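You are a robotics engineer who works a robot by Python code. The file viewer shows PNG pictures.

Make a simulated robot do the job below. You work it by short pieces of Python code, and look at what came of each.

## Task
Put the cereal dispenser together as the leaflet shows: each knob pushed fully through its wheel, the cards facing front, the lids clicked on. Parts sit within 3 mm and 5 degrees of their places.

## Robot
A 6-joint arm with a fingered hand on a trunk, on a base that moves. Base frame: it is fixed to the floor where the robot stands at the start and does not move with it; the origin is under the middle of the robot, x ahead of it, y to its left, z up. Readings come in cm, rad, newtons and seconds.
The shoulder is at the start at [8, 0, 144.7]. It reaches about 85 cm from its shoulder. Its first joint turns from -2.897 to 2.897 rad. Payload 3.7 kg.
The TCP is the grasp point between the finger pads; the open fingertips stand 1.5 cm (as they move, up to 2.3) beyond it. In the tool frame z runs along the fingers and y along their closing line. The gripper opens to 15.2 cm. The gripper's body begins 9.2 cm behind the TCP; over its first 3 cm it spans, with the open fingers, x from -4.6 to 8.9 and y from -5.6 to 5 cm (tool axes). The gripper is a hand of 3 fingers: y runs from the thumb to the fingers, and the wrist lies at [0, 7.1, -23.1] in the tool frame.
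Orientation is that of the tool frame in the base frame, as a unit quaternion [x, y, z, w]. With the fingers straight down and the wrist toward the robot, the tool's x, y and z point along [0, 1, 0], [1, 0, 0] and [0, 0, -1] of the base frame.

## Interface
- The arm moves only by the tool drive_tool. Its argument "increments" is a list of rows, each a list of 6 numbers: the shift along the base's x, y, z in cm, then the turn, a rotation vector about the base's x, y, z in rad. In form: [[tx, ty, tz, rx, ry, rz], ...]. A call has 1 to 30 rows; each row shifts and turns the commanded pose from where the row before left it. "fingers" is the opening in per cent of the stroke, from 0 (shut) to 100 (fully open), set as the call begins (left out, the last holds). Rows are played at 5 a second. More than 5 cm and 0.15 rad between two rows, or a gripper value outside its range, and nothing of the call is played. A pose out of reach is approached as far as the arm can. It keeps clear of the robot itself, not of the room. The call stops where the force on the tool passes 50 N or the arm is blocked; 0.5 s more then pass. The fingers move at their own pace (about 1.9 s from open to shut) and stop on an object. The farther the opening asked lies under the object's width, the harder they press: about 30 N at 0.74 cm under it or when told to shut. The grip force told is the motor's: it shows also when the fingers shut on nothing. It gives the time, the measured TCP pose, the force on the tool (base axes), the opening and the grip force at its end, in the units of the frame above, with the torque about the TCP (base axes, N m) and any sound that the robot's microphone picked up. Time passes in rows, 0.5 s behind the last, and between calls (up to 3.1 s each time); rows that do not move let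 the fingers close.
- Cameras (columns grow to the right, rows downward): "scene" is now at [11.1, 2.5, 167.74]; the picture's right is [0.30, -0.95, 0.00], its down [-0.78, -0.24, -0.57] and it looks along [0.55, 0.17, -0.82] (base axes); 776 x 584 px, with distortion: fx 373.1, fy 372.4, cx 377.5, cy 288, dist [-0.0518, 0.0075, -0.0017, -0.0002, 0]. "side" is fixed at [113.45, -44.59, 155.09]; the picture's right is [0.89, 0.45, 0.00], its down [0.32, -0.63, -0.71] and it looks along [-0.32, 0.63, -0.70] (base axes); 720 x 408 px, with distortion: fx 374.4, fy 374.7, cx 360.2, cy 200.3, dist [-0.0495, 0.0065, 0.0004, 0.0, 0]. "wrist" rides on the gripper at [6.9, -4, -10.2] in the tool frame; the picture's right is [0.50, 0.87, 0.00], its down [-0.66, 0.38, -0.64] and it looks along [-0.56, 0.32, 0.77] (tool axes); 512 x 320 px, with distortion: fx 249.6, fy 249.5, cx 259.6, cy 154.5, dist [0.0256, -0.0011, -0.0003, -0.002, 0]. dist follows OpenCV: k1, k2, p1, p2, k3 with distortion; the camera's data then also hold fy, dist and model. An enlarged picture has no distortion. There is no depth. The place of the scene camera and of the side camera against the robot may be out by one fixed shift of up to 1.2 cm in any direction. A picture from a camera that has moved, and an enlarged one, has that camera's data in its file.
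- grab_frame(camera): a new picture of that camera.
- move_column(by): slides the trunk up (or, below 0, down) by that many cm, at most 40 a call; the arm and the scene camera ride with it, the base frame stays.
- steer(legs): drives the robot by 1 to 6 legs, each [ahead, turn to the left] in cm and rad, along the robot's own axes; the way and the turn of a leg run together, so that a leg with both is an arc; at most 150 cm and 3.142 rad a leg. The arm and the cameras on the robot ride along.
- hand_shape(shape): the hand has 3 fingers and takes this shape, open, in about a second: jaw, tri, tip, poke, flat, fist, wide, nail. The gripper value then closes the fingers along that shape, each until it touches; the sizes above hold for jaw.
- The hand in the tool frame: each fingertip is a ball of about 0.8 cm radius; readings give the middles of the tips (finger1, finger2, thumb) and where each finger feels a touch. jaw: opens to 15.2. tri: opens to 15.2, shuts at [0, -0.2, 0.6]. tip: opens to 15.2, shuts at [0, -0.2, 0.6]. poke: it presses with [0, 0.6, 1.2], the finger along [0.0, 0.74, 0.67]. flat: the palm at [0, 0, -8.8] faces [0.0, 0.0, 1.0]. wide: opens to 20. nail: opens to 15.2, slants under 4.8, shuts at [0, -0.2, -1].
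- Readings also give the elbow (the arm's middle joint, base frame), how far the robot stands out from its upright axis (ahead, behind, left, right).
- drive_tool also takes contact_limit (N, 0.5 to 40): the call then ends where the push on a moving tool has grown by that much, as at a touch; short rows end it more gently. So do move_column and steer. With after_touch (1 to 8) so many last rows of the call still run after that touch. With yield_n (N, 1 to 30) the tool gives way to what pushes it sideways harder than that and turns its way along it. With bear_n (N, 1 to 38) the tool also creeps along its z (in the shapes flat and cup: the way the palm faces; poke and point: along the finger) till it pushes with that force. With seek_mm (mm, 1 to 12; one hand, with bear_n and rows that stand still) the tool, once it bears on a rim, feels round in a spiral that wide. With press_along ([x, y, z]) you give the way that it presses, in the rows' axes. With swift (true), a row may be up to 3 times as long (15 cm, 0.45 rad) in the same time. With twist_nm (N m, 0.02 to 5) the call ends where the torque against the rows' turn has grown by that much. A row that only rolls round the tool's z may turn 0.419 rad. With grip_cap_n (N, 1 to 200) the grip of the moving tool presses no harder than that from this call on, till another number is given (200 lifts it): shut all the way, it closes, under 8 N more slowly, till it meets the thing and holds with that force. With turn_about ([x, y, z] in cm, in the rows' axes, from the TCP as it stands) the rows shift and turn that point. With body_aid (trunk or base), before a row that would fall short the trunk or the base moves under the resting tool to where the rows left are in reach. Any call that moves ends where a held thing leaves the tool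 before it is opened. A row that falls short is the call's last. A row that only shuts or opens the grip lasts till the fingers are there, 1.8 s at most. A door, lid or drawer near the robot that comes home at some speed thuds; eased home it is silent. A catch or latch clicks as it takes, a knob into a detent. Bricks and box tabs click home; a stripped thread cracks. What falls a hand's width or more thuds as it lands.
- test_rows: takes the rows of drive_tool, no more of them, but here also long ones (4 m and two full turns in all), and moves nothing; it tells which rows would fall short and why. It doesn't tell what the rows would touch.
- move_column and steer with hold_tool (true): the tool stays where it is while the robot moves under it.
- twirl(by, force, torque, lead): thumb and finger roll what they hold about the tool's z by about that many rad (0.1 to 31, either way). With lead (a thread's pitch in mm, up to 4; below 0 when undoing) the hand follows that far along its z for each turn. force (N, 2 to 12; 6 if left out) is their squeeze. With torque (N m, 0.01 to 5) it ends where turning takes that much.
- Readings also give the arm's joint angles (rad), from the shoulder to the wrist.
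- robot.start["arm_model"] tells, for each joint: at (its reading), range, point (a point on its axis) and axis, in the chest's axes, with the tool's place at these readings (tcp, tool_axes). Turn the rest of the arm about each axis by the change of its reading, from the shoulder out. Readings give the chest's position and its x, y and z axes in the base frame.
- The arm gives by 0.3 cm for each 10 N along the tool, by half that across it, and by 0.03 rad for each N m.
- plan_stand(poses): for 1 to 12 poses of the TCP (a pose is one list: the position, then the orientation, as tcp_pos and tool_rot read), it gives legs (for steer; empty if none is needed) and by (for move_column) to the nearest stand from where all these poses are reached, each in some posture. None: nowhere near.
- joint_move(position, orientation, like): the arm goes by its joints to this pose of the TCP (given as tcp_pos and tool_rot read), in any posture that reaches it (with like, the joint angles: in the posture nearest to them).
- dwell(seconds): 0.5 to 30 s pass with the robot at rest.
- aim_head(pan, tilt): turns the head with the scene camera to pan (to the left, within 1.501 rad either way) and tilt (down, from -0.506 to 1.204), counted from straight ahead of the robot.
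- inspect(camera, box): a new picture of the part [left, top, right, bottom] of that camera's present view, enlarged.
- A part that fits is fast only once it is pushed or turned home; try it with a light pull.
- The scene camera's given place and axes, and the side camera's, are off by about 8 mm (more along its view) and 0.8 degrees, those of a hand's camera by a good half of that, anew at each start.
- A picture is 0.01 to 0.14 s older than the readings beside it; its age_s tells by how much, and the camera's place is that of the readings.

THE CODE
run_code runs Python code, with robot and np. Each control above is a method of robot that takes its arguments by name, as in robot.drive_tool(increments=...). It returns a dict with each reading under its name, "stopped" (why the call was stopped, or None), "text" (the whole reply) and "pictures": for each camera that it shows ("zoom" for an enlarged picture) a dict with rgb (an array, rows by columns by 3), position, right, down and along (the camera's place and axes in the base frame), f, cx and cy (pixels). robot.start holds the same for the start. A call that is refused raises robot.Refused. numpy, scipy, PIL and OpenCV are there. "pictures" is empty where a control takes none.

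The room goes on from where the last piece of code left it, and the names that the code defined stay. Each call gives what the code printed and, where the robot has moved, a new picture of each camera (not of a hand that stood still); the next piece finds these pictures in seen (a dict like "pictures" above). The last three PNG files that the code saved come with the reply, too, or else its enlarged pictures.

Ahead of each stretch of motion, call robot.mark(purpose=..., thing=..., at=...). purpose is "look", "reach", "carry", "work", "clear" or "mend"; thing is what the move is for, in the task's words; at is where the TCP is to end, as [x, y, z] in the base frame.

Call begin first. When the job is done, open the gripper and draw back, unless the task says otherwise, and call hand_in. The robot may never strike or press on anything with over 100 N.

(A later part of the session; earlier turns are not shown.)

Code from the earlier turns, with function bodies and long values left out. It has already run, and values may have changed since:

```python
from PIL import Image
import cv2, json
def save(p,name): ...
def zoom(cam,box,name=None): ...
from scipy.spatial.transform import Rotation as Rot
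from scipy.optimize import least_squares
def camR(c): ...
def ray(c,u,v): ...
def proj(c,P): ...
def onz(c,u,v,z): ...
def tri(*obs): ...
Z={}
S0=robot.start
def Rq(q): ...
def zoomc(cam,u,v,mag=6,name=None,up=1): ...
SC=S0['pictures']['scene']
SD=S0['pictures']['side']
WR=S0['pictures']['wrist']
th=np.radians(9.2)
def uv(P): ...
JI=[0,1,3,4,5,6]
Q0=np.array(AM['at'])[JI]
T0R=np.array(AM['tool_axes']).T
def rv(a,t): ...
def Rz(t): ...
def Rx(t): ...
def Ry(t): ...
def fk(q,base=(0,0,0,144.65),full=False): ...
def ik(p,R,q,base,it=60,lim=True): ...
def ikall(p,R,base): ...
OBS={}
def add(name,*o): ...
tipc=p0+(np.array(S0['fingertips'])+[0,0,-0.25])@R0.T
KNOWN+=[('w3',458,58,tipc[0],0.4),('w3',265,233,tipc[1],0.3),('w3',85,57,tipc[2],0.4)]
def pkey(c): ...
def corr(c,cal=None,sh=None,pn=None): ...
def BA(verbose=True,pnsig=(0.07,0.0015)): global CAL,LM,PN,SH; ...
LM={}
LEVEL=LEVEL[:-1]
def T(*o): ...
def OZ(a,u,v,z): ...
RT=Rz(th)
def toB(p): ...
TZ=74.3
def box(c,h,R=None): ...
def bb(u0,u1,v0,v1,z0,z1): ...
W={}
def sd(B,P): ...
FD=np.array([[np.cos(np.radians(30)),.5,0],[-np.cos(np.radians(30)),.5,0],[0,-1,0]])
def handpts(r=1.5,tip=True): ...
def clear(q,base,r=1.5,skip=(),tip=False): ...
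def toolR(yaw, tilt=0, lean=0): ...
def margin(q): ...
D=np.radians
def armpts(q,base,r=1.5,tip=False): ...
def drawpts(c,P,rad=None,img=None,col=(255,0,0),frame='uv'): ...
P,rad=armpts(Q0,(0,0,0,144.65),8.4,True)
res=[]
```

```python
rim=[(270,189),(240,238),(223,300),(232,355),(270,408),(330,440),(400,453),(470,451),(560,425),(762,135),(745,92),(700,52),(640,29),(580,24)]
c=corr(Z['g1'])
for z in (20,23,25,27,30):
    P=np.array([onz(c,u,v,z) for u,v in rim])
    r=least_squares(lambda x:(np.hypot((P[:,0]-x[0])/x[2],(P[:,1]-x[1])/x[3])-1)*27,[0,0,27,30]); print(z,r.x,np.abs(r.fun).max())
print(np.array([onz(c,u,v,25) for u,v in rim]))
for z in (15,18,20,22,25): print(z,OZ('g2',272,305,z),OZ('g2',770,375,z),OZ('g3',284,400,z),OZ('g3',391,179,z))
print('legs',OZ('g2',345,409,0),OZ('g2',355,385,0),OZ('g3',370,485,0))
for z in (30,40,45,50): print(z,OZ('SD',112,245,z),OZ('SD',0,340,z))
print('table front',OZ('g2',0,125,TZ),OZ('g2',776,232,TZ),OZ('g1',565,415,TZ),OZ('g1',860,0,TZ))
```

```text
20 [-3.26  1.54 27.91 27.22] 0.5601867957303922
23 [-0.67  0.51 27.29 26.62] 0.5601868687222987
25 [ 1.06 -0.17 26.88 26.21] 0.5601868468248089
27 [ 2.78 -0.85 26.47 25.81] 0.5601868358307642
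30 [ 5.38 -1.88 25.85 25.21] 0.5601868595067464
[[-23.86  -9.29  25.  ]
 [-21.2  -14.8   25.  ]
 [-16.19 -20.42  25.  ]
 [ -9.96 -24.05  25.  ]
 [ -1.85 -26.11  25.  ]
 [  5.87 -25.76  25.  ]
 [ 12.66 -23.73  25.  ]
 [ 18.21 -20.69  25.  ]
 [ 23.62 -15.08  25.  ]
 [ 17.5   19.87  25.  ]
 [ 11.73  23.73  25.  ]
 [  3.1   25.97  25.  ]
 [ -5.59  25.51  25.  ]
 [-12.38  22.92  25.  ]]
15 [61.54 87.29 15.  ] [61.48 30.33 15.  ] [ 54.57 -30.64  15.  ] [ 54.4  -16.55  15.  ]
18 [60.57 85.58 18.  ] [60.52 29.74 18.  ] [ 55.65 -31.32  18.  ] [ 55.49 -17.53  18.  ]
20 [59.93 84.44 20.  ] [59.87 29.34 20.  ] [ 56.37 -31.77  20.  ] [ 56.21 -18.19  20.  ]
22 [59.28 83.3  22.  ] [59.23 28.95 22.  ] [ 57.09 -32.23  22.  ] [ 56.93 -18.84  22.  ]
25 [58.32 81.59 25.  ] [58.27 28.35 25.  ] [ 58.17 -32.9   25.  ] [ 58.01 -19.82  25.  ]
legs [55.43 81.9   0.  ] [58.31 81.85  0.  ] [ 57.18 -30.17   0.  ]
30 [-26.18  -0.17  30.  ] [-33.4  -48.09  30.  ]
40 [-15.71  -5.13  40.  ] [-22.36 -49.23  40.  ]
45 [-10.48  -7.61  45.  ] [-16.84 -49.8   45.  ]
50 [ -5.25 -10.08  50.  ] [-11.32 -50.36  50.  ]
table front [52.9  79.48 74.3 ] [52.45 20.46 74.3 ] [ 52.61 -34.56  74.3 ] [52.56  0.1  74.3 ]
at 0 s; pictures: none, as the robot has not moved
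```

```python
W['table']=bb(52.6,112.6,-35,85,71,TZ); W['vend']=bb(57,130,93,170,0,190)
def armpts(q,base,r=1.5,tip=False):
    p,R,P,A=fk(q,base,True); H,hr=handpts(r,tip)
    pts=[p+H@R.T];rad=[hr]
    t=np.linspace(0,1,7); pts.append(P[1]+(P[2]-P[1])*t[:,None]); rad.append(np.full(7,5.5))
    pts.append([P[2]+A[2]*1.8,P[2]-A[2]*1.8]); rad.append([5.0,5.0])
    t=np.linspace(0,23,13); pts.append(P[4]-A[3]*t[:,None]); rad.append(np.full(13,3.6))
    pts.append([P[4]+A[4]*1.2,P[4]-A[4]*1.2]); rad.append([3.8,3.8])
    return np.vstack(pts),np.concatenate(rad)
def stretched(g,R,bu,bv,ext,j3,hd=None,r=1.5):
    w=g+R@[0,7.07,-23.06]
    if hd is None: hd=0.5*np.arctan2(w[1]-bv,w[0]-bu)
    h=np.hypot(w[1]-bv-8*np.sin(hd),w[0]-bu-8*np.cos(hd))
    if h>ext: return []
    base=(bu,bv,hd,w[2]+np.sqrt(ext**2-h*h)); out=[]
    for s in([-.4,-.7,-2.5],[.4,-.7,2.5],[0,-1.2,0],[.6,-1.2,1.5],[-.6,-1.2,-1.5]):
        q,ok=ik(g,R,[0,.9,j3]+s,base,60)
        if ok and not any(np.abs(q-o[0]).max()<.05 for o in out): out.append((q,base))
    return out
for name,g,opts in (('tray',np.array([93.3,63,76.0]),[(180,0,0),(180,5,0),(240,0,0),(120,0,0)]),('purple',np.array([109,56.6,78.8]),[(180,12,0),(180,18,0),(180,24,0)]),('yellow',np.array([109,41.4,78.8]),[(180,12,0),(180,18,0),(180,24,0)]),('L3',np.array([80,70,78]),[(90,0,0),(270,0,0),(0,0,0),(0,10,0)])):
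    for bv in (36,44,52):
        for o in opts:
            for ext,j3 in ((60.3,.5),(60.6,.4),(60.5,.05)):
                s=stretched(g,toolR(*D(o)),30,bv,ext,j3)
                if s:
                    q,base=max(s,key=lambda a:margin(np.r_[a[0][:2],1,a[0][3:]])); print(name,bv,o,ext,round(base[3],1),q,clear(q,base,skip=('table','cards','binC')),clear(q,base,skip=('table','cards','leaf')) if name=='tray' else '')
```

```text
32, 'binC')
tray 44 (240, 0, 0) 60.3 127.5 [-0.12  0.88  0.47  0.63 -0.93  2.05] (-0.35, 'leaf') (0.86, 'binC')
tray 44 (240, 0, 0) 60.6 128.1 [-0.12  0.92  0.35  0.66 -0.87  1.99] (1.05, 'leaf') (0.86, 'binC')
tray 44 (240, 0, 0) 60.5 127.9 [-0.12  1.04  0.07  0.76 -0.75  1.85] (4.09, 'leaf') (0.85, 'binC')
tray 44 (120, 0, 0) 60.3 118.7 [-0.23  1.03  0.47 -0.7  -1.46 -1.6 ] (-3.36, 'leaf') (-0.44, 'binC')
tray 44 (120, 0, 0) 60.6 119.6 [-0.23  1.17  0.12 -0.73 -1.29 -1.46] (1.06, 'leaf') (-0.44, 'binC')
tray 44 (120, 0, 0) 60.5 119.3 [-0.23  1.2   0.07 -0.73 -1.28 -1.45] (1.51, 'leaf') (-0.44, 'binC')
tray 52 (180, 0, 0) 60.3 133.7 [-0.11  0.75  0.47 -0.26 -0.55 -2.76] (0.73, 'leaf') (0.84, 'binC')
tray 52 (180, 0, 0) 60.6 134.2 [-0.11  0.8   0.35 -0.29 -0.48 -2.72] (1.83, 'leaf') (0.84, 'binC')
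tray 52 (180, 0, 0) 60.5 134.1 [-0.11  0.92  0.07 -0.42 -0.33 -2.58] (4.13, 'leaf') (0.84, 'binC')
tray 52 (180, 5, 0) 60.3 135.6 [-0.12  0.7   0.47 -0.38 -0.42 -2.64] (0.16, 'leaf') (-0.32, 'binC')
tray 52 (180, 5, 0) 60.6 136.1 [-0.12  0.74  0.36 -0.45 -0.36 -2.56] (1.09, 'leaf') (-0.32, 'binC')
tray 52 (180, 5, 0) 60.5 136.0 [-0.12  0.87  0.07 -0.75 -0.22 -2.25] (3.13, 'leaf') (-0.32, 'binC')
tray 52 (240, 0, 0) 60.3 129.6 [-0.05  0.84  0.47  0.69 -0.98  1.88] (0.3, 'leaf') (0.86, 'binC')
tray 52 (240, 0, 0) 60.6 130.2 [-0.05  0.88  0.35  0.72 -0.92  1.82] (1.7, 'leaf') (0.86, 'binC')
tray 52 (240, 0, 0) 60.5 130.0 [-0.05  1.    0.07  0.82 -0.81  1.68] (4.62, 'leaf') (0.85, 'binC')
tray 52 (120, 0, 0) 60.3 125.4 [-0.16  0.92  0.47 -0.71 -1.28 -1.62] (-0.98, 'leaf') (-0.44, 'binC')
tray 52 (120, 0, 0) 60.6 126.0 [-0.16  1.06  0.12 -0.77 -1.13 -1.47] (3.02, 'leaf') (-0.44, 'binC')
tray 52 (120, 0, 0) 60.5 125.8 [-0.16  1.08  0.07 -0.77 -1.11 -1.45] (3.46, 'leaf') (-0.44, 'binC')
purple 36 (180, 18, 0) 60.6 103.0 [-0.17  1.34  0.36 -0.41 -0.75 -2.66] (-5.29, 'leaf') 
purple 36 (180, 24, 0) 60.3 111.4 [-0.18  1.13  0.47 -0.57 -0.58 -2.49] (-4.12, 'leaf') 
purple 36 (180, 24, 0) 60.6 112.6 [-0.18  1.26  0.11 -0.84 -0.41 -2.19] (-1.8, 'leaf') 
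purple 36 (180, 24, 0) 60.5 112.2 [-0.18  1.29  0.07 -0.88 -0.4  -2.15] (-1.4, 'leaf') 
purple 44 (180, 12, 0) 60.6 103.4 [-0.1   1.36  0.36 -0.21 -0.83 -2.87] (-4.66, 'leaf') 
purple 44 (180, 18, 0) 60.3 113.6 [-0.11  1.12  0.47 -0.31 -0.6  -2.78] (-3.94, 'leaf') 
purple 44 (180, 18, 0) 60.6 114.7 [-0.11  1.15  0.36 -0.35 -0.53 -2.73] (-1.97, 'leaf') 
purple 44 (180, 18, 0) 60.5 114.4 [-0.11  1.28  0.07 -0.48 -0.38 -2.58] (0.75, 'leaf') 
purple 44 (180, 24, 0) 60.3 118.2 [-0.11  1.01  0.47 -0.49 -0.41 -2.6 ] (-3.07, 'leaf') 
purple 44 (180, 24, 0) 60.6 119.0 [-0.11  1.04  0.36 -0.59 -0.35 -2.49] (-2.76, 'leaf') 
purple 44 (180, 24, 0) 60.5 118.8 [-0.11  1.17  0.07 -0.96 -0.23 -2.1 ] (0.77, 'leaf') 
purple 52 (180, 12, 0) 60.5 111.1 [-0.04  1.35  0.07 -0.12 -0.52 -3.  ] (1.41, 'leaf') 
purple 52 (180, 18, 0) 60.3 117.3 [-0.04  1.05  0.47 -0.13 -0.51 -2.99] (-2.33, 'leaf') 
purple 52 (180, 18, 0) 60.6 118.2 [-0.04  1.09  0.36 -0.15 -0.44 -2.96] (-1.41, 'leaf') 
purple 52 (180, 18, 0) 60.5 117.9 [-0.04  1.22  0.07 -0.23 -0.28 -2.88] (1.9, 'leaf') 
purple 52 (180, 24, 0) 60.3 121.0 [-0.04  0.96  0.47 -0.22 -0.32 -2.89] (-3.58, 'leaf') 
purple 52 (180, 24, 0) 60.6 121.7 [-0.04  1.1   0.11 -0.61 -0.12 -2.5 ] (1.23, 'leaf') 
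purple 52 (180, 24, 0) 60.5 121.5 [-0.04  1.13  0.07 -0.74 -0.1  -2.37] (1.76, 'leaf') 
yellow 36 (180, 12, 0) 60.6 111.3 [-0.05  1.23  0.36 -0.11 -0.68 -3.01] (-2.62, 'leaf') 
yellow 36 (180, 12, 0) 60.5 110.8 [-0.05  1.36  0.07 -0.13 -0.53 -2.97] (1.33, 'leaf') 
yellow 36 (180, 18, 0) 60.3 117.1 [-0.05  1.05  0.47 -0.15 -0.52 -2.96] (-2.41, 'leaf') 
yellow 36 (180, 18, 0) 60.6 118.0 [-0.05  1.09  0.36 -0.18 -0.44 -2.93] (-1.44, 'leaf') 
yellow 36 (180, 18, 0) 60.5 117.7 [-0.05  1.22  0.07 -0.27 -0.29 -2.84] (1.84, 'leaf') 
yellow 36 (180, 24, 0) 60.3 120.8 [-0.05  0.96  0.47 -0.26 -0.33 -2.86] (-3.63, 'leaf') 
yellow 36 (180, 24, 0) 60.6 121.5 [-0.05  1.    0.35 -0.33 -0.25 -2.78] (-1.94, 'leaf') 
yellow 36 (180, 24, 0) 60.5 121.3 [-0.05  1.13  0.07 -0.8  -0.11 -2.3 ] (1.7, 'leaf') 
yellow 44 (180, 18, 0) 60.5 118.2 [ 0.02  1.21  0.07  0.14 -0.27  2.99] (2.02, 'leaf') 
yellow 44 (180, 24, 0) 60.3 121.2 [ 0.02  0.95  0.47  0.13 -0.31  3.  ] (-3.5, 'leaf') 
yellow 44 (180, 24, 0) 60.6 122.0 [ 0.02  1.1   0.12  0.4  -0.1   2.73] (1.31, 'leaf') 
yellow 44 (180, 24, 0) 60.5 121.7 [ 0.02  1.12  0.07  0.51 -0.08  2.62] (1.85, 'leaf') 
yellow 52 (180, 12, 0) 60.3 104.2 [ 0.09  1.3   0.47  0.17 -0.87  2.93] (-4.07, 'leaf') 
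yellow 52 (180, 12, 0) 60.6 107.3 [ 0.09  1.29  0.35  0.19 -0.76  2.9 ] (-4.14, 'leaf') 
yellow 52 (180, 18, 0) 60.3 114.9 [ 0.09  1.09  0.47  0.27 -0.57  2.82] (-3.37, 'leaf') 
yellow 52 (180, 18, 0) 60.6 116.0 [ 0.09  1.13  0.35  0.31 -0.49  2.77] (-1.65, 'leaf') 
yellow 52 (180, 18, 0) 60.5 115.6 [ 0.09  1.25  0.07  0.44 -0.35  2.63] (1.15, 'leaf') 
yellow 52 (180, 24, 0) 60.3 119.2 [ 0.1   0.99  0.47  0.44 -0.38  2.65] (-3.36, 'leaf') 
yellow 52 (180, 24, 0) 60.6 120.0 [ 0.1   1.03  0.35  0.54 -0.31  2.54] (-2.46, 'leaf') 
yellow 52 (180, 24, 0) 60.5 119.7 [ 0.1   1.16  0.07  0.96 -0.2   2.11] (1.12, 'leaf') 
L3 36 (90, 0, 0) 60.3 120.0 [-0.39  1.05  0.47 -0.54 -1.97 -0.93] (-2.16, 'leaf') 
L3 36 (90, 0, 0) 60.6 121.0 [-0.39  1.19  0.11 -0.51 -1.78 -0.82] (-1.39, 'leafback') 
L3 36 (90, 0, 0) 60.5 120.7 [-0.39  1.21  0.07 -0.51 -1.76 -0.81] (-1.39, 'leafback') 
L3 36 (270, 0, 0) 60.3 136.1 [-0.29  0.75  0.47  0.74 -0.96  1.74] (0.89, 'leaf') 
L3 36 (270, 0, 0) 60.6 136.6 [-0.29  0.79  0.36  0.78 -0.91  1.69] (1.54, 'leaf') 
L3 36 (270, 0, 0) 60.5 136.4 [-0.29  0.92  0.07  0.88 -0.8   1.53] (2.04, 'leafback') 
L3 36 (0, 0, 0) 60.5 115.5 [-0.3   1.3   0.07  0.39 -1.95  0.61] (0.9, 'leafback') 
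L3 36 (0, 10, 0) 60.3 126.0 [-0.33  0.96  0.47  0.3  -1.85  0.63] (-1.01, 'leafback') 
L3 36 (0, 10, 0) 60.6 126.7 [-0.33  1.1   0.11  0.29 -1.65  0.57] (-1.02, 'leafback') 
L3 36 (0, 10, 0) 60.5 126.5 [-0.33  1.12  0.07  0.29 -1.63  0.56] (-1.02, 'leafback') 
L3 44 (90, 0, 0) 60.3 131.0 [-0.34  0.85  0.47 -0.56 -1.74 -0.92] (-1.39, 'leafback') 
L3 44 (90, 0, 0) 60.6 131.6 [-0.34  0.89  0.36 -0.55 -1.68 -0.88] (-1.39, 'leafback') 
L3 44 (90, 0, 0) 60.5 131.4 [-0.34  1.02  0.07 -0.55 -1.55 -0.8 ] (-1.39, 'leafback') 
L3 44 (270, 0, 0) 60.3 140.5 [-0.21  0.65  0.47  0.79 -0.98  1.55] (1.55, 'leaf') 
L3 44 (270, 0, 0) 60.6 141.0 [-0.21  0.7   0.35  0.83 -0.94  1.49] (2.04, 'leafback') 
L3 44 (270, 0, 0) 60.5 140.8 [-0.21  0.82  0.07  0.93 -0.83  1.33] (2.05, 'leafback') 
L3 44 (0, 0, 0) 60.6 126.7 [-0.24  1.08  0.11  0.3  -1.83  0.44] (0.9, 'leafback') 
L3 44 (0, 0, 0) 60.5 126.4 [-0.24  1.11  0.07  0.3  -1.81  0.43] (0.9, 'leafback') 
L3 44 (0, 10, 0) 60.3 133.7 [-0.26  0.81  0.47  0.24 -1.75  0.48] (-1.02, 'leafback') 
L3 44 (0, 10, 0) 60.6 134.3 [-0.26  0.96  0.11  0.24 -1.54  0.43] (-1.02, 'leafback') 
L3 44 (0, 10, 0) 60.5 134.1 [-0.26  0.98  0.07  0.24 -1.52  0.42] (-1.02, 'leafback') 
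L3 52 (90, 0, 0) 60.3 137.3 [-0.27  0.72  0.47 -0.6  -1.57 -0.95] (-1.39, 'leafback') 
L3 52 (90, 0, 0) 60.6 137.8 [-0.27  0.76  0.36 -0.6  -1.52 -0.91] (-1.39, 'leafback') 
L3 52 (90, 0, 0) 60.5 137.6 [-0.27  0.89  0.07 -0.61 -1.38 -0.82] (-1.39, 'leafback') 
L3 52 (270, 0, 0) 60.3 143.1 [-0.13  0.6   0.47  0.81 -1.04  1.39] (1.82, 'leaf') 
L3 52 (270, 0, 0) 60.6 143.5 [-0.13  0.64  0.36  0.84 -1.    1.33] (2.04, 'leafback') 
L3 52 (270, 0, 0) 60.5 143.4 [-0.13  0.77  0.07  0.93 -0.9   1.18] (2.05, 'leafback') 
L3 52 (0, 0, 0) 60.3 131.7 [-0.18  0.83  0.47  0.23 -1.97  0.34] (0.9, 'leafback') 
L3 52 (0, 0, 0) 60.6 132.3 [-0.18  0.98  0.12  0.21 -1.76  0.3 ] (0.9, 'leafback') 
L3 52 (0, 0, 0) 60.5 132.1 [-0.18  1.    0.07  0.21 -1.74  0.29] (0.9, 'leafback') 
L3 52 (0, 10, 0) 60.3 138.4 [-0.19  0.72  0.47  0.18 -1.68  0.33] (-1.02, 'leafback') 
L3 52 (0, 10, 0) 60.6 138.9 [-0.19  0.76  0.35  0.17 -1.61  0.32] (-1.01, 'leafback') 
L3 52 (0, 10, 0) 60.5 138.7 [-0.19  0.89  0.07  0.18 -1.45  0.29] (-1.01, 'leafback')
at 0 s; pictures: none, as the robot has not moved
```

```python
from scipy.spatial.transform import Slerp
class St: pass
S=St()
def upd(r,cmd=None):
    S.r=r; S.p=RT.T@np.array(r['tcp_pos']); S.R=RT.T@Rq(r['tool_rot']); S.q=np.array(r['joint angles'])[JI]
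    ch=RT.T@np.array(r['chest position']); b=r['robot x, y, heading']; bb_=RT.T@np.array([b[0],b[1],0])
    S.base=((ch[0]+bb_[0])/2,(ch[1]+bb_[1])/2,b[2]-th,ch[2]); S.F=RT.T@np.array(r['wrist_force']); S.M=RT.T@np.array(r['moment'])
    S.cp,S.cR=(S.p.copy(),S.R.copy()) if cmd is None else cmd
def ang(R): 
    z=R[:,2]; tilt=np.degrees(np.arcsin(z[0])); lean=np.degrees(np.arctan2(z[1],-z[2])); R0=(Rx(D(lean))@Ry(-D(tilt))).T@R
    return np.array([np.degrees(np.arctan2(R0[1,1],R0[0,1]))%360,tilt,lean])
def show():
    r=S.r; print('stop:',r['stopped'],'| p',S.p,'ang',ang(S.R),'F',S.F,'M',S.M,'w',r['width'],'g',r['grasp_force'],'\n   q',S.q,'base',np.array(S.base),'cmd',S.cp)
    ex=[l for l in r['text'].split('\n') if l.split(':')[0] not in('t','tcp_pos','tool_rot','wrist_force','moment','width','grasp_force','shape','joint angles','elbow','trunk travel left (down, up)','robot x, y, heading','stands out','chest position','chest axes','head pan, tilt')]
    print('  ',' | '.join(ex))
def path(wps,start=None,rnd=3.0,w=0.13):
    # wps: (p,R,speed cm/row); corners rounded
    p,R=start or (S.cp,S.cR); K=[(np.array(p,float),R,None)]+[(np.array(a[0],float),a[1],a[2] if len(a)>2 else 4.0) for a in wps]
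    L=[max(np.linalg.norm(K[i+1][0]-K[i][0])/K[i+1][2],Rot.from_matrix(K[i+1][1]@K[i][1].T).magnitude()/w,1e-3) for i in range(len(K)-1)]
    Tt=np.r_[0,np.cumsum(L)]; sl=Slerp(Tt,Rot.from_matrix([k[1] for k in K])); PP=np.array([k[0] for k in K])
    lin=lambda t:np.array([np.interp(t,Tt,PP[:,j]) for j in range(3)])
    def at(t):
        for i in range(1,len(K)-1):
            d0=np.linalg.norm(PP[i]-PP[i-1]); d1=np.linalg.norm(PP[i+1]-PP[i])
            a=L[i-1]*min(0.45,rnd/max(d0,1e-6)); b=L[i]*min(0.45,rnd/max(d1,1e-6))
            if Tt[i]-a<t<Tt[i]+b:
                s=0.5*(t-Tt[i]+a)/a if t<Tt[i] else 0.5+0.5*(t-Tt[i])/b
                return (1-s)**2*lin(Tt[i]-a)+2*s*(1-s)*PP[i]+s*s*lin(Tt[i]+b)
        return lin(t)
    n=max(1,int(np.ceil(Tt[-1]*1.0)))
    if n>=4:
        st=np.ones(n+1); st[0]=st[-1]=0.5; ts=np.cumsum(st)/st.sum()*Tt[-1]
    else: ts=np.arange(1,n+1)/n*Tt[-1]
    ts[-1]=Tt[-1]
    return [(at(t),sl(min(t,Tt[-1])).as_matrix()) for t in ts]
def torows(ps,start=None):
    p,R=start or (S.cp,S.cR); rows=[]
    for a,B in ps:
        rows.append([float(x) for x in np.r_[RT@(a-p),RT@Rot.from_matrix(B@R.T).as_rotvec()]]); p,R=a,B
    return rows
def sim(ps,q=None,base=None,r=1.5,skip=(),held=None,verbose=True,tip=False):
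    q=S.q.copy() if q is None else np.array(q); base=S.base if base is None else base; worst=(99,'',0); wh=(99,'',0); jump=0; bad=[]; mm=9
    for i,(p,R) in enumerate(ps):
        q2,ok=ik(p,R,q,base); jump=max(jump,np.abs(q2-q).max()); q=q2; mm=min(mm,margin(q))
        if not ok: bad.append(i)
        c=clear(q,base,r,skip,tip)
        if c[0]<worst[0]: worst=c+(i,)
        if held is not None:
            Pw=p+held@R.T
            for n,B in W.items():
                if n in skip: continue
                d=sd(B,Pw).min()
                if d<wh[0]: wh=(round(float(d),2),n,i)
    if verbose: print('rows',len(ps),'bad',bad,'jump %.2f margin %.2f'%(jump,mm),'clear',worst,'held',wh if held is not None else '','q',q)
    return q
def go(ps,quiet=False,**kw):
    chunks=[ps] if len(ps)<=30 else [list(c) for c in (ps[i[0]:i[-1]+1] for i in np.array_split(np.arange(len(ps)),int(np.ceil(len(ps)/30))))]
    for c in chunks:
        r=robot.drive_tool(increments=torows(c),**kw)
        upd(r,None if r['stopped'] else c[-1])
        if r['stopped']: break
    if not quiet: show()
    return r
def mark(pur,thing,p): robot.mark(purpose=pur,thing=thing,at=[round(float(x),1) for x in toB(p)])
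upd(S0,(RT.T@np.array([52.57,-10.57,92.28]),RT.T@T0R)); show()
y0=ang(S.R)[0]-360
ps=path([(RT.T@[49,-9,101],toolR(D(y0+60))),(RT.T@[46,-6,106],toolR(D(y0+120))),(RT.T@[46,-4,108],toolR(D(y0+150)))],w=0.14)
sim(ps,r=8); print(robot.test_rows(increments=torows(ps))['text'])
```

```text
stop: None | p [ 50.27 -18.97  92.22] ang [350.8    0.07  -0.09] F [-0.45  0.98  0.3 ] M [-0.01  0.    0.02] w 15.19 g 0.0 
   q [ 0.2   0.86  0.46 -0.14 -2.01 -0.22] base [  0.02  -0.22  -0.16 144.65] cmd [ 50.2  -18.84  92.28]
   fingertips: [[7.33, 4.19, 0.59], [-7.29, 4.21, 0.58], [-0.02, -8.46, 0.65]]
rows 20 bad [0, 1, 2, 3, 4, 5, 6, 7, 8, 9, 10, 11] jump 0.19 margin -0.00 clear (14.43, 'C3', 1) held  q [ 0.01  0.28  2.19 -0.33 -1.82 -2.82]
would fall short: row 1, 2, 3, 4, 5, 6, 7, 8, 9, 10, 11, 12, 13, 14, 15, 16, 17, 18, 19 (row 1: joint 5 at its end (1 is at the shoulder); short by 0.6 cm and 0.052 rad; another posture of the arm reaches the last pose; with body_aid the robot looks for a place from which the rows are in reach)
fingertips at the last pose, as now bent (base frame): [[38.7, -8.2, 107.4], [46.0, 4.4, 107.4], [53.3, -8.2, 107.4]]
at 0 s; pictures: scene, wrist, side
```

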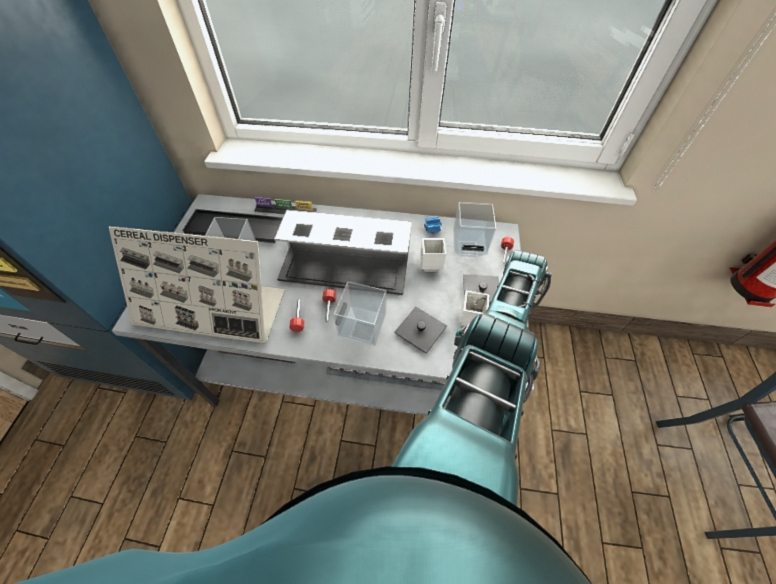

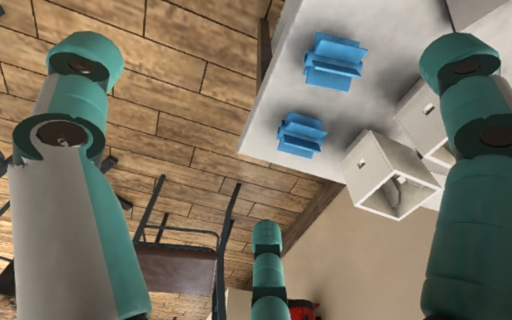

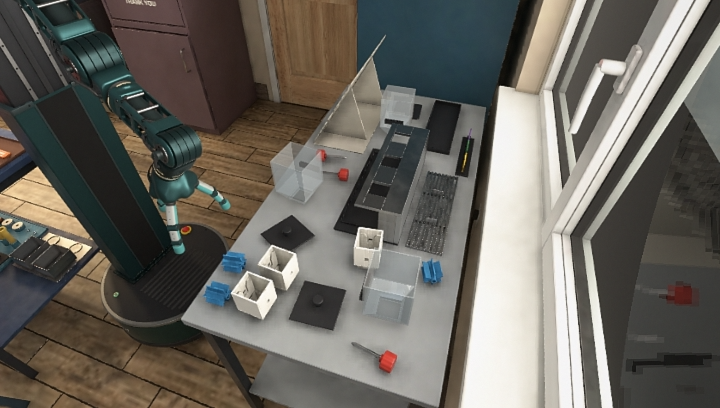

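```python
def jpath(qs,q0=None,base=None,v=4.2,w=0.135,ease=True,dq=0.25):
    base=S.base if base is None else base
    first=q0 is None
    if first: q0,ok=ik(S.cp,S.cR,S.q,base)
    K=np.array([q0]+list(qs)); 
    d=np.r_[0,np.cumsum(np.linalg.norm(np.diff(K,axis=0),axis=1)+1e-6)]; d/=d[-1]
    from scipy.interpolate import PchipInterpolator
    f=PchipInterpolator(d,K); s=np.linspace(0,1,200); Q=f(s); F=[fk(q,base) for q in Q]
    c=np.r_[0,np.cumsum([max(np.linalg.norm(F[i+1][0]-F[i][0])/v,Rot.from_matrix(F[i+1][1]@F[i][1].T).magnitude()/w,np.abs(Q[i+1]-Q[i]).max()/dq) for i in range(199)])]
    n=max(1,int(np.ceil(c[-1]))); st=np.ones(n+1) if (ease and n>3) else np.ones(n)
    if ease and n>3: st[0]=st[-1]=.5
    return [fk(f(np.interp(t,c,s)),base) for t in np.cumsum(st)/st.sum()*c[-1]]
S.base=(0,0,-th,144.65)
qt,ok=ik(RT.T@[56,-8,107],toolR(D(143)),[0.2,0.5,1.4,-.3,-1.3,-2.6],S.base); print(qt,ok)
ps=jpath([qt]); sim(ps,r=8); print(np.array([p for p,R in ps])[::2]); print(robot.test_rows(increments=torows(ps))['text'])
```

```text
[ 0.11  0.5   1.75 -0.24 -1.58 -2.85] True
rows 23 bad [] jump 0.12 margin 0.01 clear (12.62, 'C3', 3) held  q [ 0.11  0.5   1.75 -0.24 -1.58 -2.85]
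[[ 50.99 -18.51  92.37]
 [ 53.75 -17.12  93.09]
 [ 55.83 -15.7   94.23]
 [ 57.18 -14.36  95.62]
 [ 57.85 -13.24  97.11]
 [ 57.93 -12.45  98.58]
 [ 57.55 -12.07  99.96]
 [ 56.88 -12.19 101.27]
 [ 56.06 -12.82 102.56]
 [ 55.24 -13.94 103.93]
 [ 54.49 -15.48 105.54]
 [ 54.   -16.85 107.  ]]
every row is in reach
fingertips at the last pose, as now bent (base frame): [[48.9, -12.5, 106.4], [55.7, 0.4, 106.4], [63.4, -11.9, 106.4]]
at 0 s; pictures: scene, wrist, side
```

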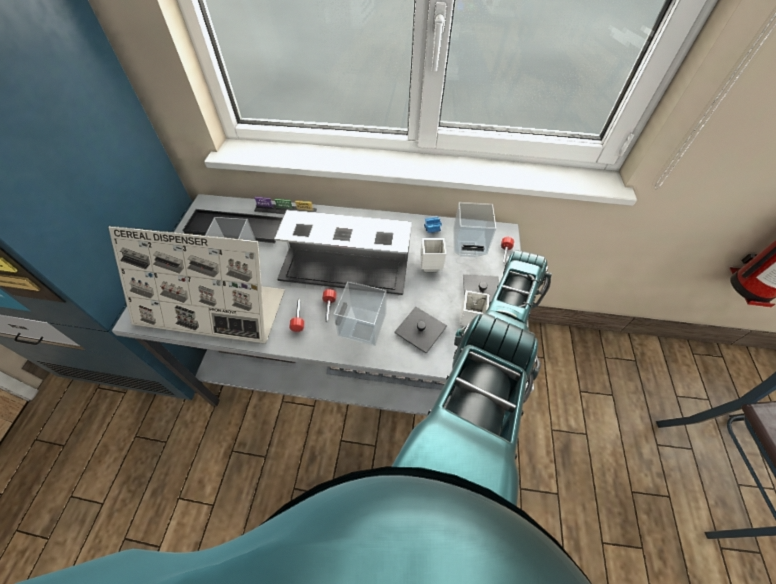

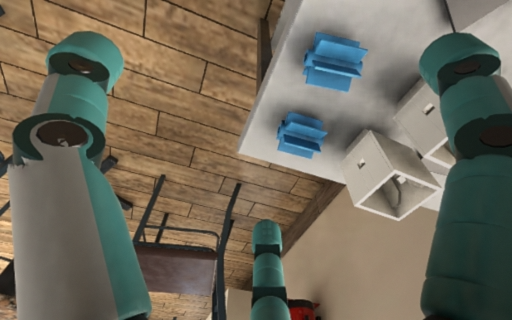

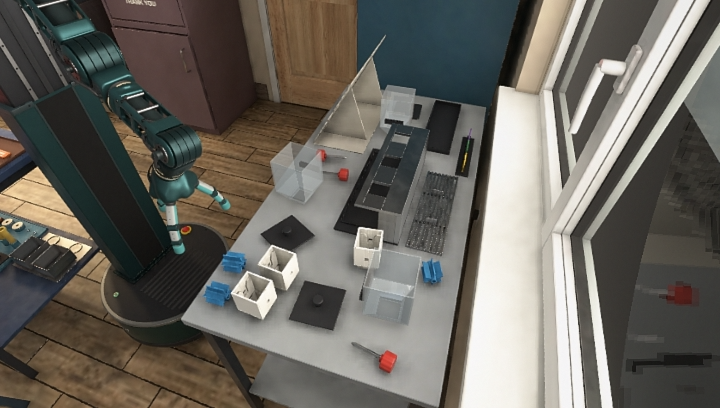

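```python
qt,ok=ik(RT.T@[56,-8,107],toolR(D(140)),qt,S.base)
ps=jpath([qt])
mark('reach','drip tray',[93.3,64.5,76])
go(ps,fingers=30)
print(fk(S.q,(0,0,-th,S.base[3]))[0])
Z['w4']=zoom('wrist',[0,0,512,320]); Z['w4']['cam']='wrist'
P=S.p+np.array(S.r['fingertips'])@S.R.T
px=proj(corr(Z['SD']),toB(S.p))[0]
Z['h4']=zoomc('side',px[0],px[1]-15,4,'l1.png',up=1.3)
Image.fromarray(drawpts(Z['h4'],P,[.8]*3)).save('l1.png')
Image.fromarray(cv2.resize(drawpts(Z['w4'],P,[.8]*3),None,fx=2,fy=2)).save('l2.png')
```

```text
stop: None | p [ 53.95 -16.91 107.02] ang [140.03   0.29  -0.13] F [-0.11 -0.08 -0.2 ] M [-0.   -0.03 -0.02] w 4.5 g 0.1 
   q [ 0.1   0.5   1.75 -0.27 -1.59 -2.81] base [  0.02  -0.21  -0.16 144.65] cmd [ 54.   -16.85 107.  ]
   fingertips: [[2.64, 1.56, 0.57], [-2.69, 1.44, 0.61], [-0.02, -3.11, 0.58]] | joints allow a turn about the tool's z of: [1.047, -0.175]
[ 54.03 -16.85 107.05]
at 5 s; pictures: scene, wrist, side, l1.png, l2.png
```

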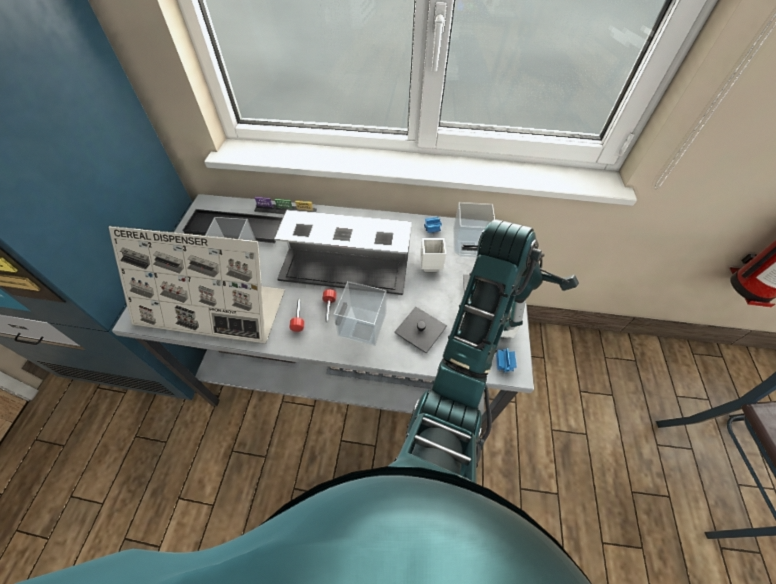

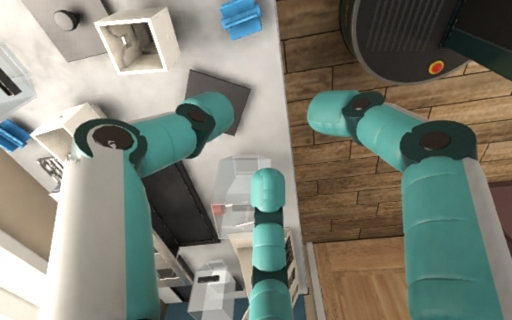

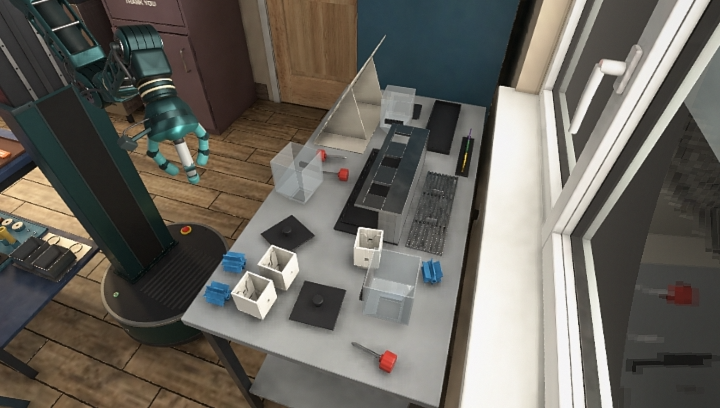

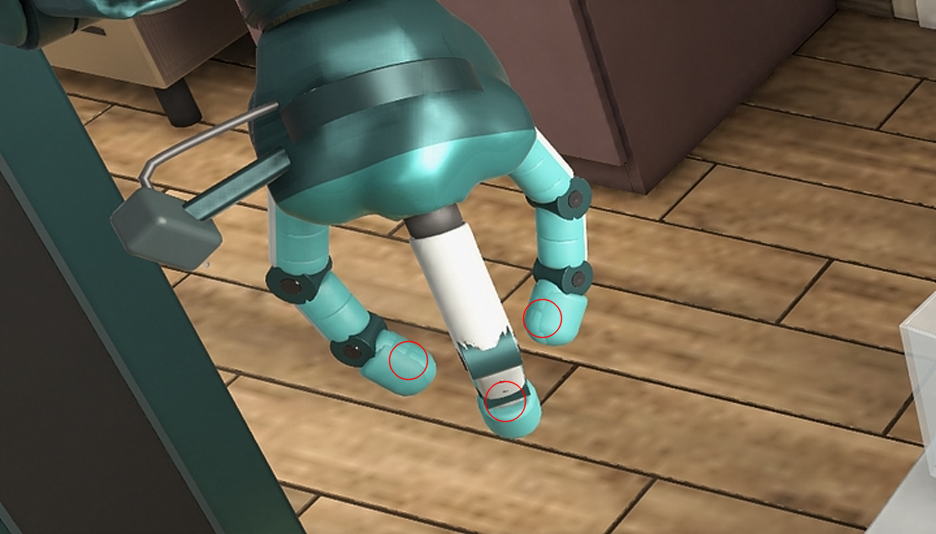

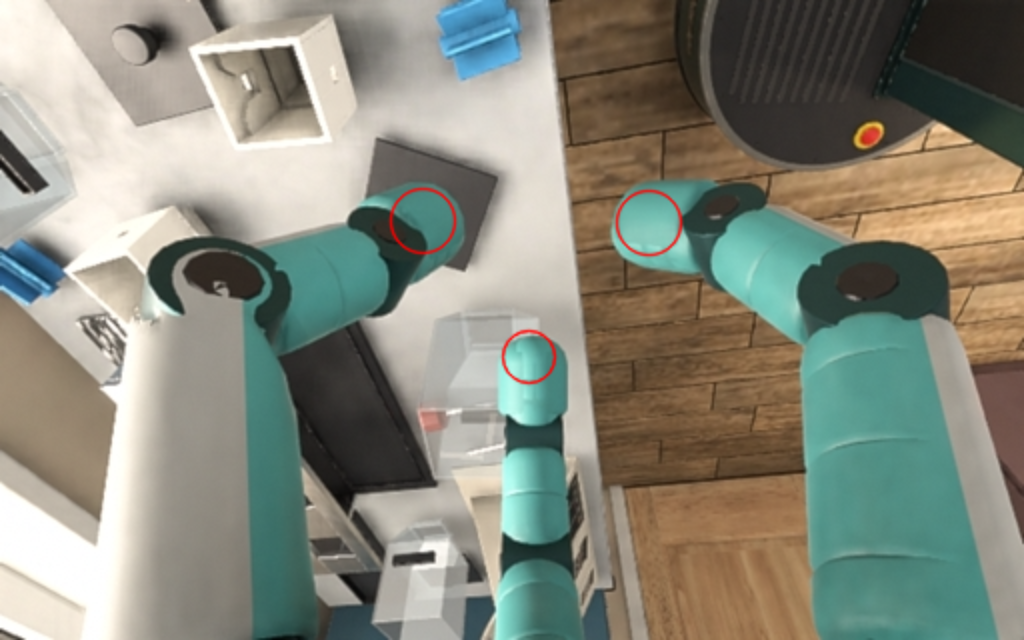

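```python
c=corr(Z['w4'])
def intool(c,u,v,n,off):
    o,d=ray(c,u,v); o=S.R.T@(RT.T@o-S.p); d=S.R.T@(RT.T@d); return o+d*(off-o@n)/(d@n)
for nm,fd,pp in(('f1',FD[0],[(722,208),(868,280)]),('th',FD[2],[(389,232),(222,274)])):
    n=np.cross(fd,[0,0,1]); n*=np.sign(n@[6.9,-4,0])
    for u,v in pp:
        P=intool(c,u/2,v/2,n,1.1); print(nm,round(P@fd,2),round(P[2],2))
c=corr(Z['h4'])
for nm,fd,pp in(('f1',FD[0],[(352,350),(290,287)]),('f2',FD[1],[(576,279),(574,201)])):
    n=np.cross(fd,[0,0,1]); n*=np.sign(n@(S.R.T@(RT.T@c['position']-S.p)))
    for u,v in pp:
        P=intool(c,u,v,n,1.1); print(nm,round(P@fd,2),round(P[2],2))
Z['w5']=zoomc('wrist',130,55,3,'l1.png',up=1.8)
Z['w6']=zoomc('wrist',200,265,3,'l2.png',up=1.8)
Z['s7']=zoomc('scene',520,300,4,'l3.png')
```

```text
f1 4.41 -1.77
f1 5.43 -4.65
th 3.82 -2.14
th 5.6 -4.66
f1 4.38 -0.9
f1 5.57 -4.05
f2 4.54 -0.78
f2 5.7 -3.95
at 5 s; pictures: l1.png, l2.png, l3.png
```

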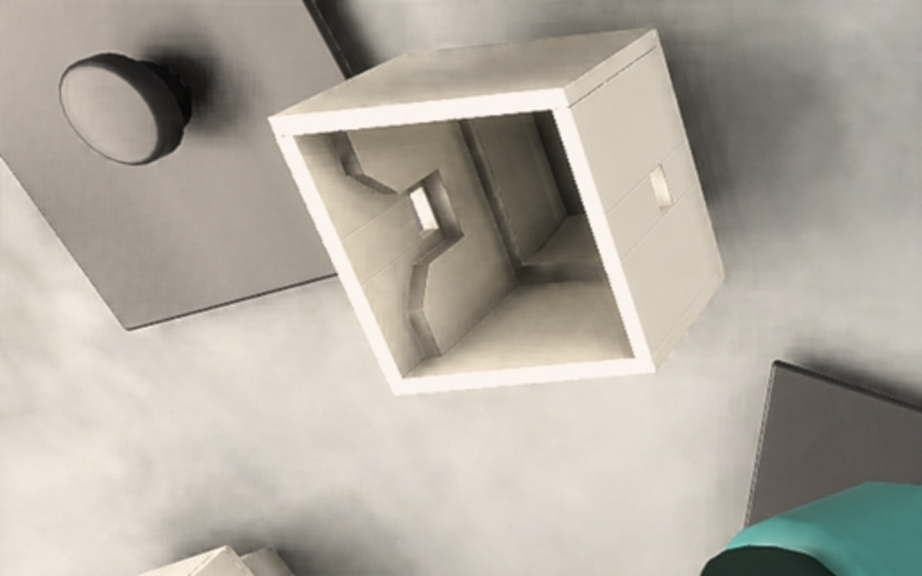

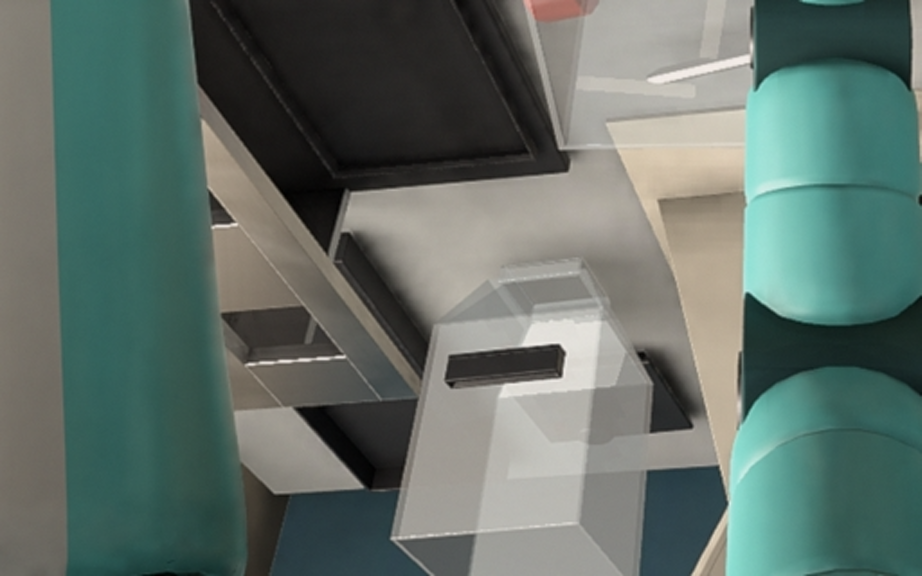

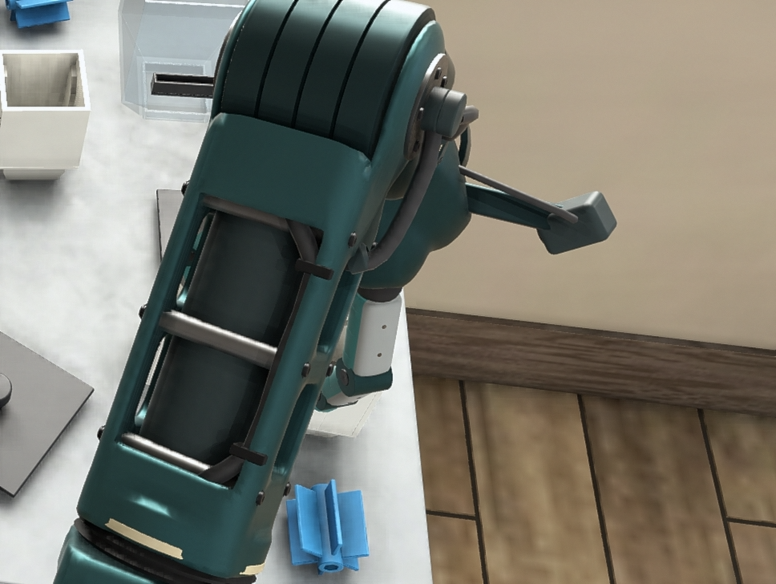

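```python
add('c2BR',('w5',269,117)); add('c2FR',('w5',565,88)); add('c2FL',('w5',655,371)); add('c2BL',('w5',397,395))
add('l2BL',('w5',128,329),('s5',433,110)); add('l1R',('w5',777,362),('s5',338,411),('a',634,1))
add('baseFL',('w6',569,168)); add('topFL',('w6',418,399)); add('binC_BR',('w6',391,538)); add('binC_FR',('w6',579,523),('d2',76,111))
add('leafbase',('w6',607,122),('e2',759,306),('e1',519,508),('s6',92,155))
add('leafTL',('e2',58,61),('e1',607,48)); add('leafBR',('e2',684,516),('e1',330,469)); add('trayFL',('e2',359,77),('d2',391,118))
add('binA_a',('d4',218,40),('s6',383,301)); add('binA_b',('d4',397,96),('s6',464,109)); add('binA_c',('d4',283,218),('s6',693,163)); add('binA_d',('d4',95,156),('s6',623,361))
LEVEL[3]+=['binC_FR','binA_a','binA_b','binA_c','binA_d']; LEVEL[4]+=['trayFL']; LEVEL.append(['leafbase','leafBR']); LEVEL.append(['l2BL','l1R'])
KNOWN[:]=[]
P=toB(S.p)+(np.array(S.r['fingertips'])+[0,0,0])@(RT@S.R).T
KNOWN+=[('h4',410,368,P[0],0.25),('h4',550,319,P[1],0.25),('h4',511,410,P[2],0.25)]
KNOWN+=[('w4',654/2,226/2,P[0],0.2),('w4',532/2,366/2,P[1],0.2),('w4',421/2,226/2,P[2],0.2)]
KNOWN+=[('h3',600,146,tipc[0],0.4),('h3',321,401,tipc[1],0.4)]
BA()
for n in LM: print(n,uv(LM[n]))
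```

```text
big a c2BR [-1.14  4.06]
  big a c3FRb [ 3.68 -0.48]
  big a l1R [-143.25   94.89]
  big s2 c1BR [-1.46 -5.83]
  big w2 c3BL [0.87 3.43]
  known h4 [ 0.08 -0.05]
  known h4 [-0.21  0.27]
  known h4 [-0.08 -0.09]
  known w4 [-0.05  0.17]
  known w4 [ 0.03 -0.08]
  known w4 [0.2  0.13]
  known h3 [-0.1   0.21]
  known h3 [0.22 0.09]
rms 6.815707985663046
scene [ 0.37 -0.17  0.25] [-1.04  0.57 -0.22]
side [-0.06 -0.38 -0.4 ] [ 0.11 -0.56  0.1 ]
wrist [-0.5  -0.19  0.2 ] [-0.19  0.03 -0.02]
shift [ 0.17 -0.18  0.4 ]
topFL [83.69 42.5  86.85]
topBL [96.23 42.48 86.85]
topFR [83.4   2.65 86.85]
topBR [95.99  2.67 86.85]
baseFR [77.15  2.72 74.99]
baseFL [77.35 42.44 74.98]
c1BL [92.36 -1.27 83.87]
c1BR [93.66 -7.86 83.87]
c1FR [87.07 -8.76 83.88]
c1FL [86.19 -2.13 83.87]
h3BL [90.75 12.77 86.85]
h3BR [90.74  7.52 86.85]
h3FR [85.52  7.47 86.85]
h3FL [85.56 12.74 86.85]
trayBL [104.2   82.16  75.75]
trayBR [103.86  48.55  75.75]
purpTL [109.49  60.31  78.9 ]
binC_BL [87.22 62.11 90.01]
binC_BR [87.79 51.71 90.01]
binB_BL [103.34 -11.3   90.01]
binB_FL [ 92.87 -11.87  90.01]
c2BL [ 74.38 -14.69  83.87]
c2BR [ 73.87 -21.01  83.88]
c2FL [ 67.73 -14.16  83.87]
c2FR [ 67.14 -20.46  83.88]
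c3FL [ 65.75 -22.85  83.87]
c3FR [ 65.31 -29.17  83.88]
c3BR [ 72.   -29.54  83.88]
c3BL [ 72.42 -23.35  83.86]
c3FRb [ 65.31 -29.16  76.81]
c3BLb [ 72.43 -23.36  76.93]
l2BL [ 87.14 -15.34  75.03]
l1R [ 67.79 -10.89  75.03]
binC_FR [77.33 51.36 90.01]
leafbase [74.48 39.42 74.15]
leafTL [ 70.38  81.34 100.3 ]
leafBR [55.45 39.55 74.15]
trayFL [93.34 82.26 75.75]
binA_a [58.28 18.52 90.01]
binA_b [68.59 17.06 90.01]
binA_c [67.05  6.68 90.01]
binA_d [56.76  8.18 90.02]
at 5 s; pictures: none, as the robot has not moved
```

```python
OBS['l1R']=OBS['l1R'][:2]
def fingerpts(r):
    k=r-3.1
    return [(3.4,-9.2),(5.6+(0.2 if k>0 else .42)*k,-4.2),(4.45+(0.65 if k>0 else .85)*k,-1.1),(r+.1,0.5)]
def handpts(r=1.5,tip=True):
    P=[];rad=[]
    rr=np.broadcast_to(r,3)
    for d,r_ in zip(FD,rr):
        J=[d*a+[0,0,b] for a,b in fingerpts(r_)]
        for t in np.linspace(0,1,5): P.append(J[0]+(J[1]-J[0])*t); rad.append(1.2)
        P+=[(J[1]+J[2])/2,J[2]]; rad+=[1.15,1.2]
        if tip: P.append(J[3]); rad.append(1.05)
        P.append(d*2.9+[0,0,-11.3]); rad.append(2.3)
    P+=[[0,0,-13.3],[0,2.5,-17],[7.4,-4.3,-11.0],[5,-2.9,-12]]; rad+=[4.3,4.0,1.9,1.0]
    return np.array(P),np.array(rad)
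mark('reach','drip tray',[93.3,65,76])
r=robot.steer(legs=[[0,float(D(89.2))],[26.1,0],[35.9,float(D(-68))]]); upd(r); show()
```

```text
stop: None | p [ 84.08  54.99 107.12] ang [162.2    0.06  -0.1 ] F [-0.07  0.21  0.3 ] M [0.03 0.01 0.  ] w 4.5 g 0.0 
   q [ 0.1   0.5   1.74 -0.27 -1.59 -2.81] base [ 27.59  50.35   0.22 144.63] cmd [ 84.08  54.99 107.12]
   fingertips: [[2.64, 1.56, 0.57], [-2.69, 1.44, 0.61], [-0.02, -3.11, 0.58]] | cut short: leg 3
at 14 s; pictures: scene, wrist, side
```

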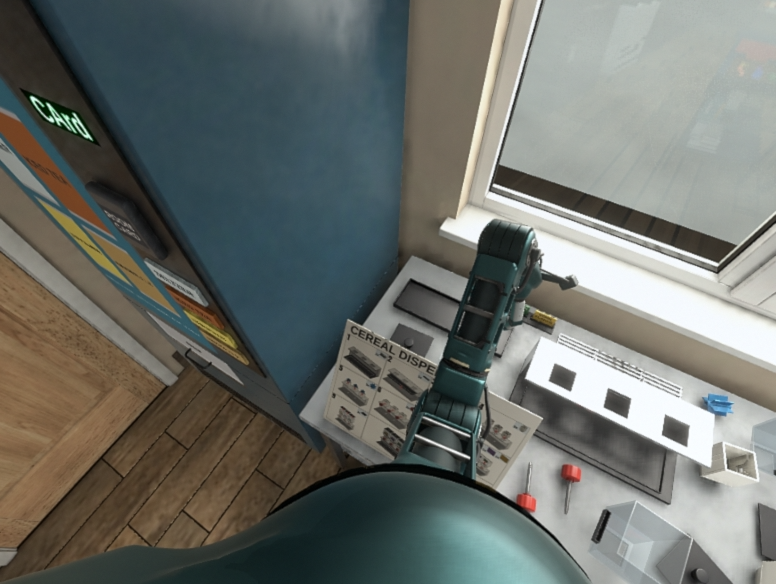

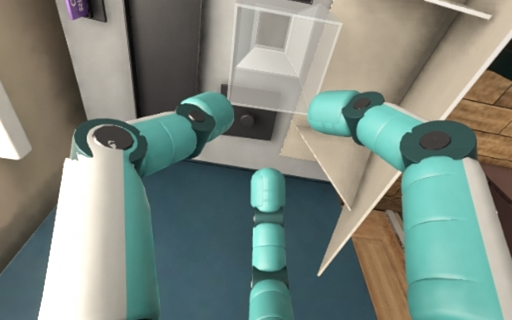

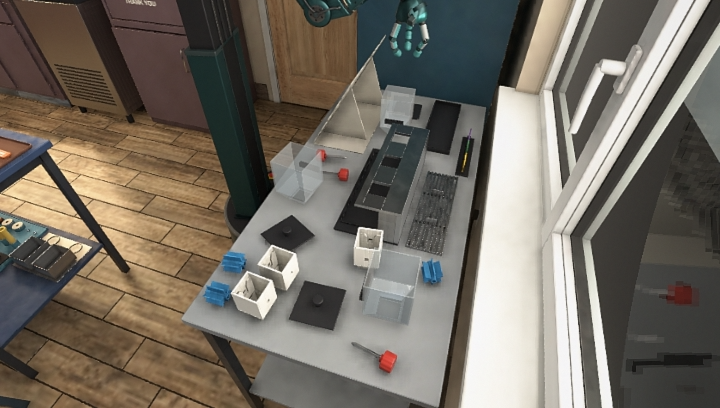

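```python
print(S.r['text'])
Z['s8']=zoomc('scene',575,385,5,'l1.png',up=1.2)
Z['s9']=zoomc('scene',690,440,5,'l2.png',up=1.2)
Z['s10']=zoomc('scene',410,320,5,'l3.png',up=1.2)
```

```text
t: 14.0
tcp_pos: [74.21, 67.73, 107.12]
tool_rot: [-0.652, 0.758, -0.001, 0.0]
wrist_force: [-0.1, 0.2, 0.3]
moment: [0.03, 0.02, 0.0]
width: 4.5
grasp_force: 0.0
shape: jaw
fingertips: [[2.64, 1.56, 0.57], [-2.69, 1.44, 0.61], [-0.02, -3.11, 0.58]]
joint angles: [0.103, 0.503, 0.0, 1.744, -0.274, -1.593, -2.808]
elbow: [45.51, 62.66, 116.5]
trunk travel left (down, up): [-80.7, 3.3]
robot x, y, heading: [19.06, 54.09, 0.38]
stands out: [62.9, 26.8, 30.4, 30.4]
chest position: [19.32, 54.13, 144.63]
chest axes: [[0.9269, 0.3752, -0.0004], [-0.3752, 0.9269, 0.0003], [0.0005, -0.0001, 1.0]]
head pan, tilt: [0.302, 0.963]
cut short: leg 3
at 14 s; pictures: l1.png, l2.png, l3.png
```

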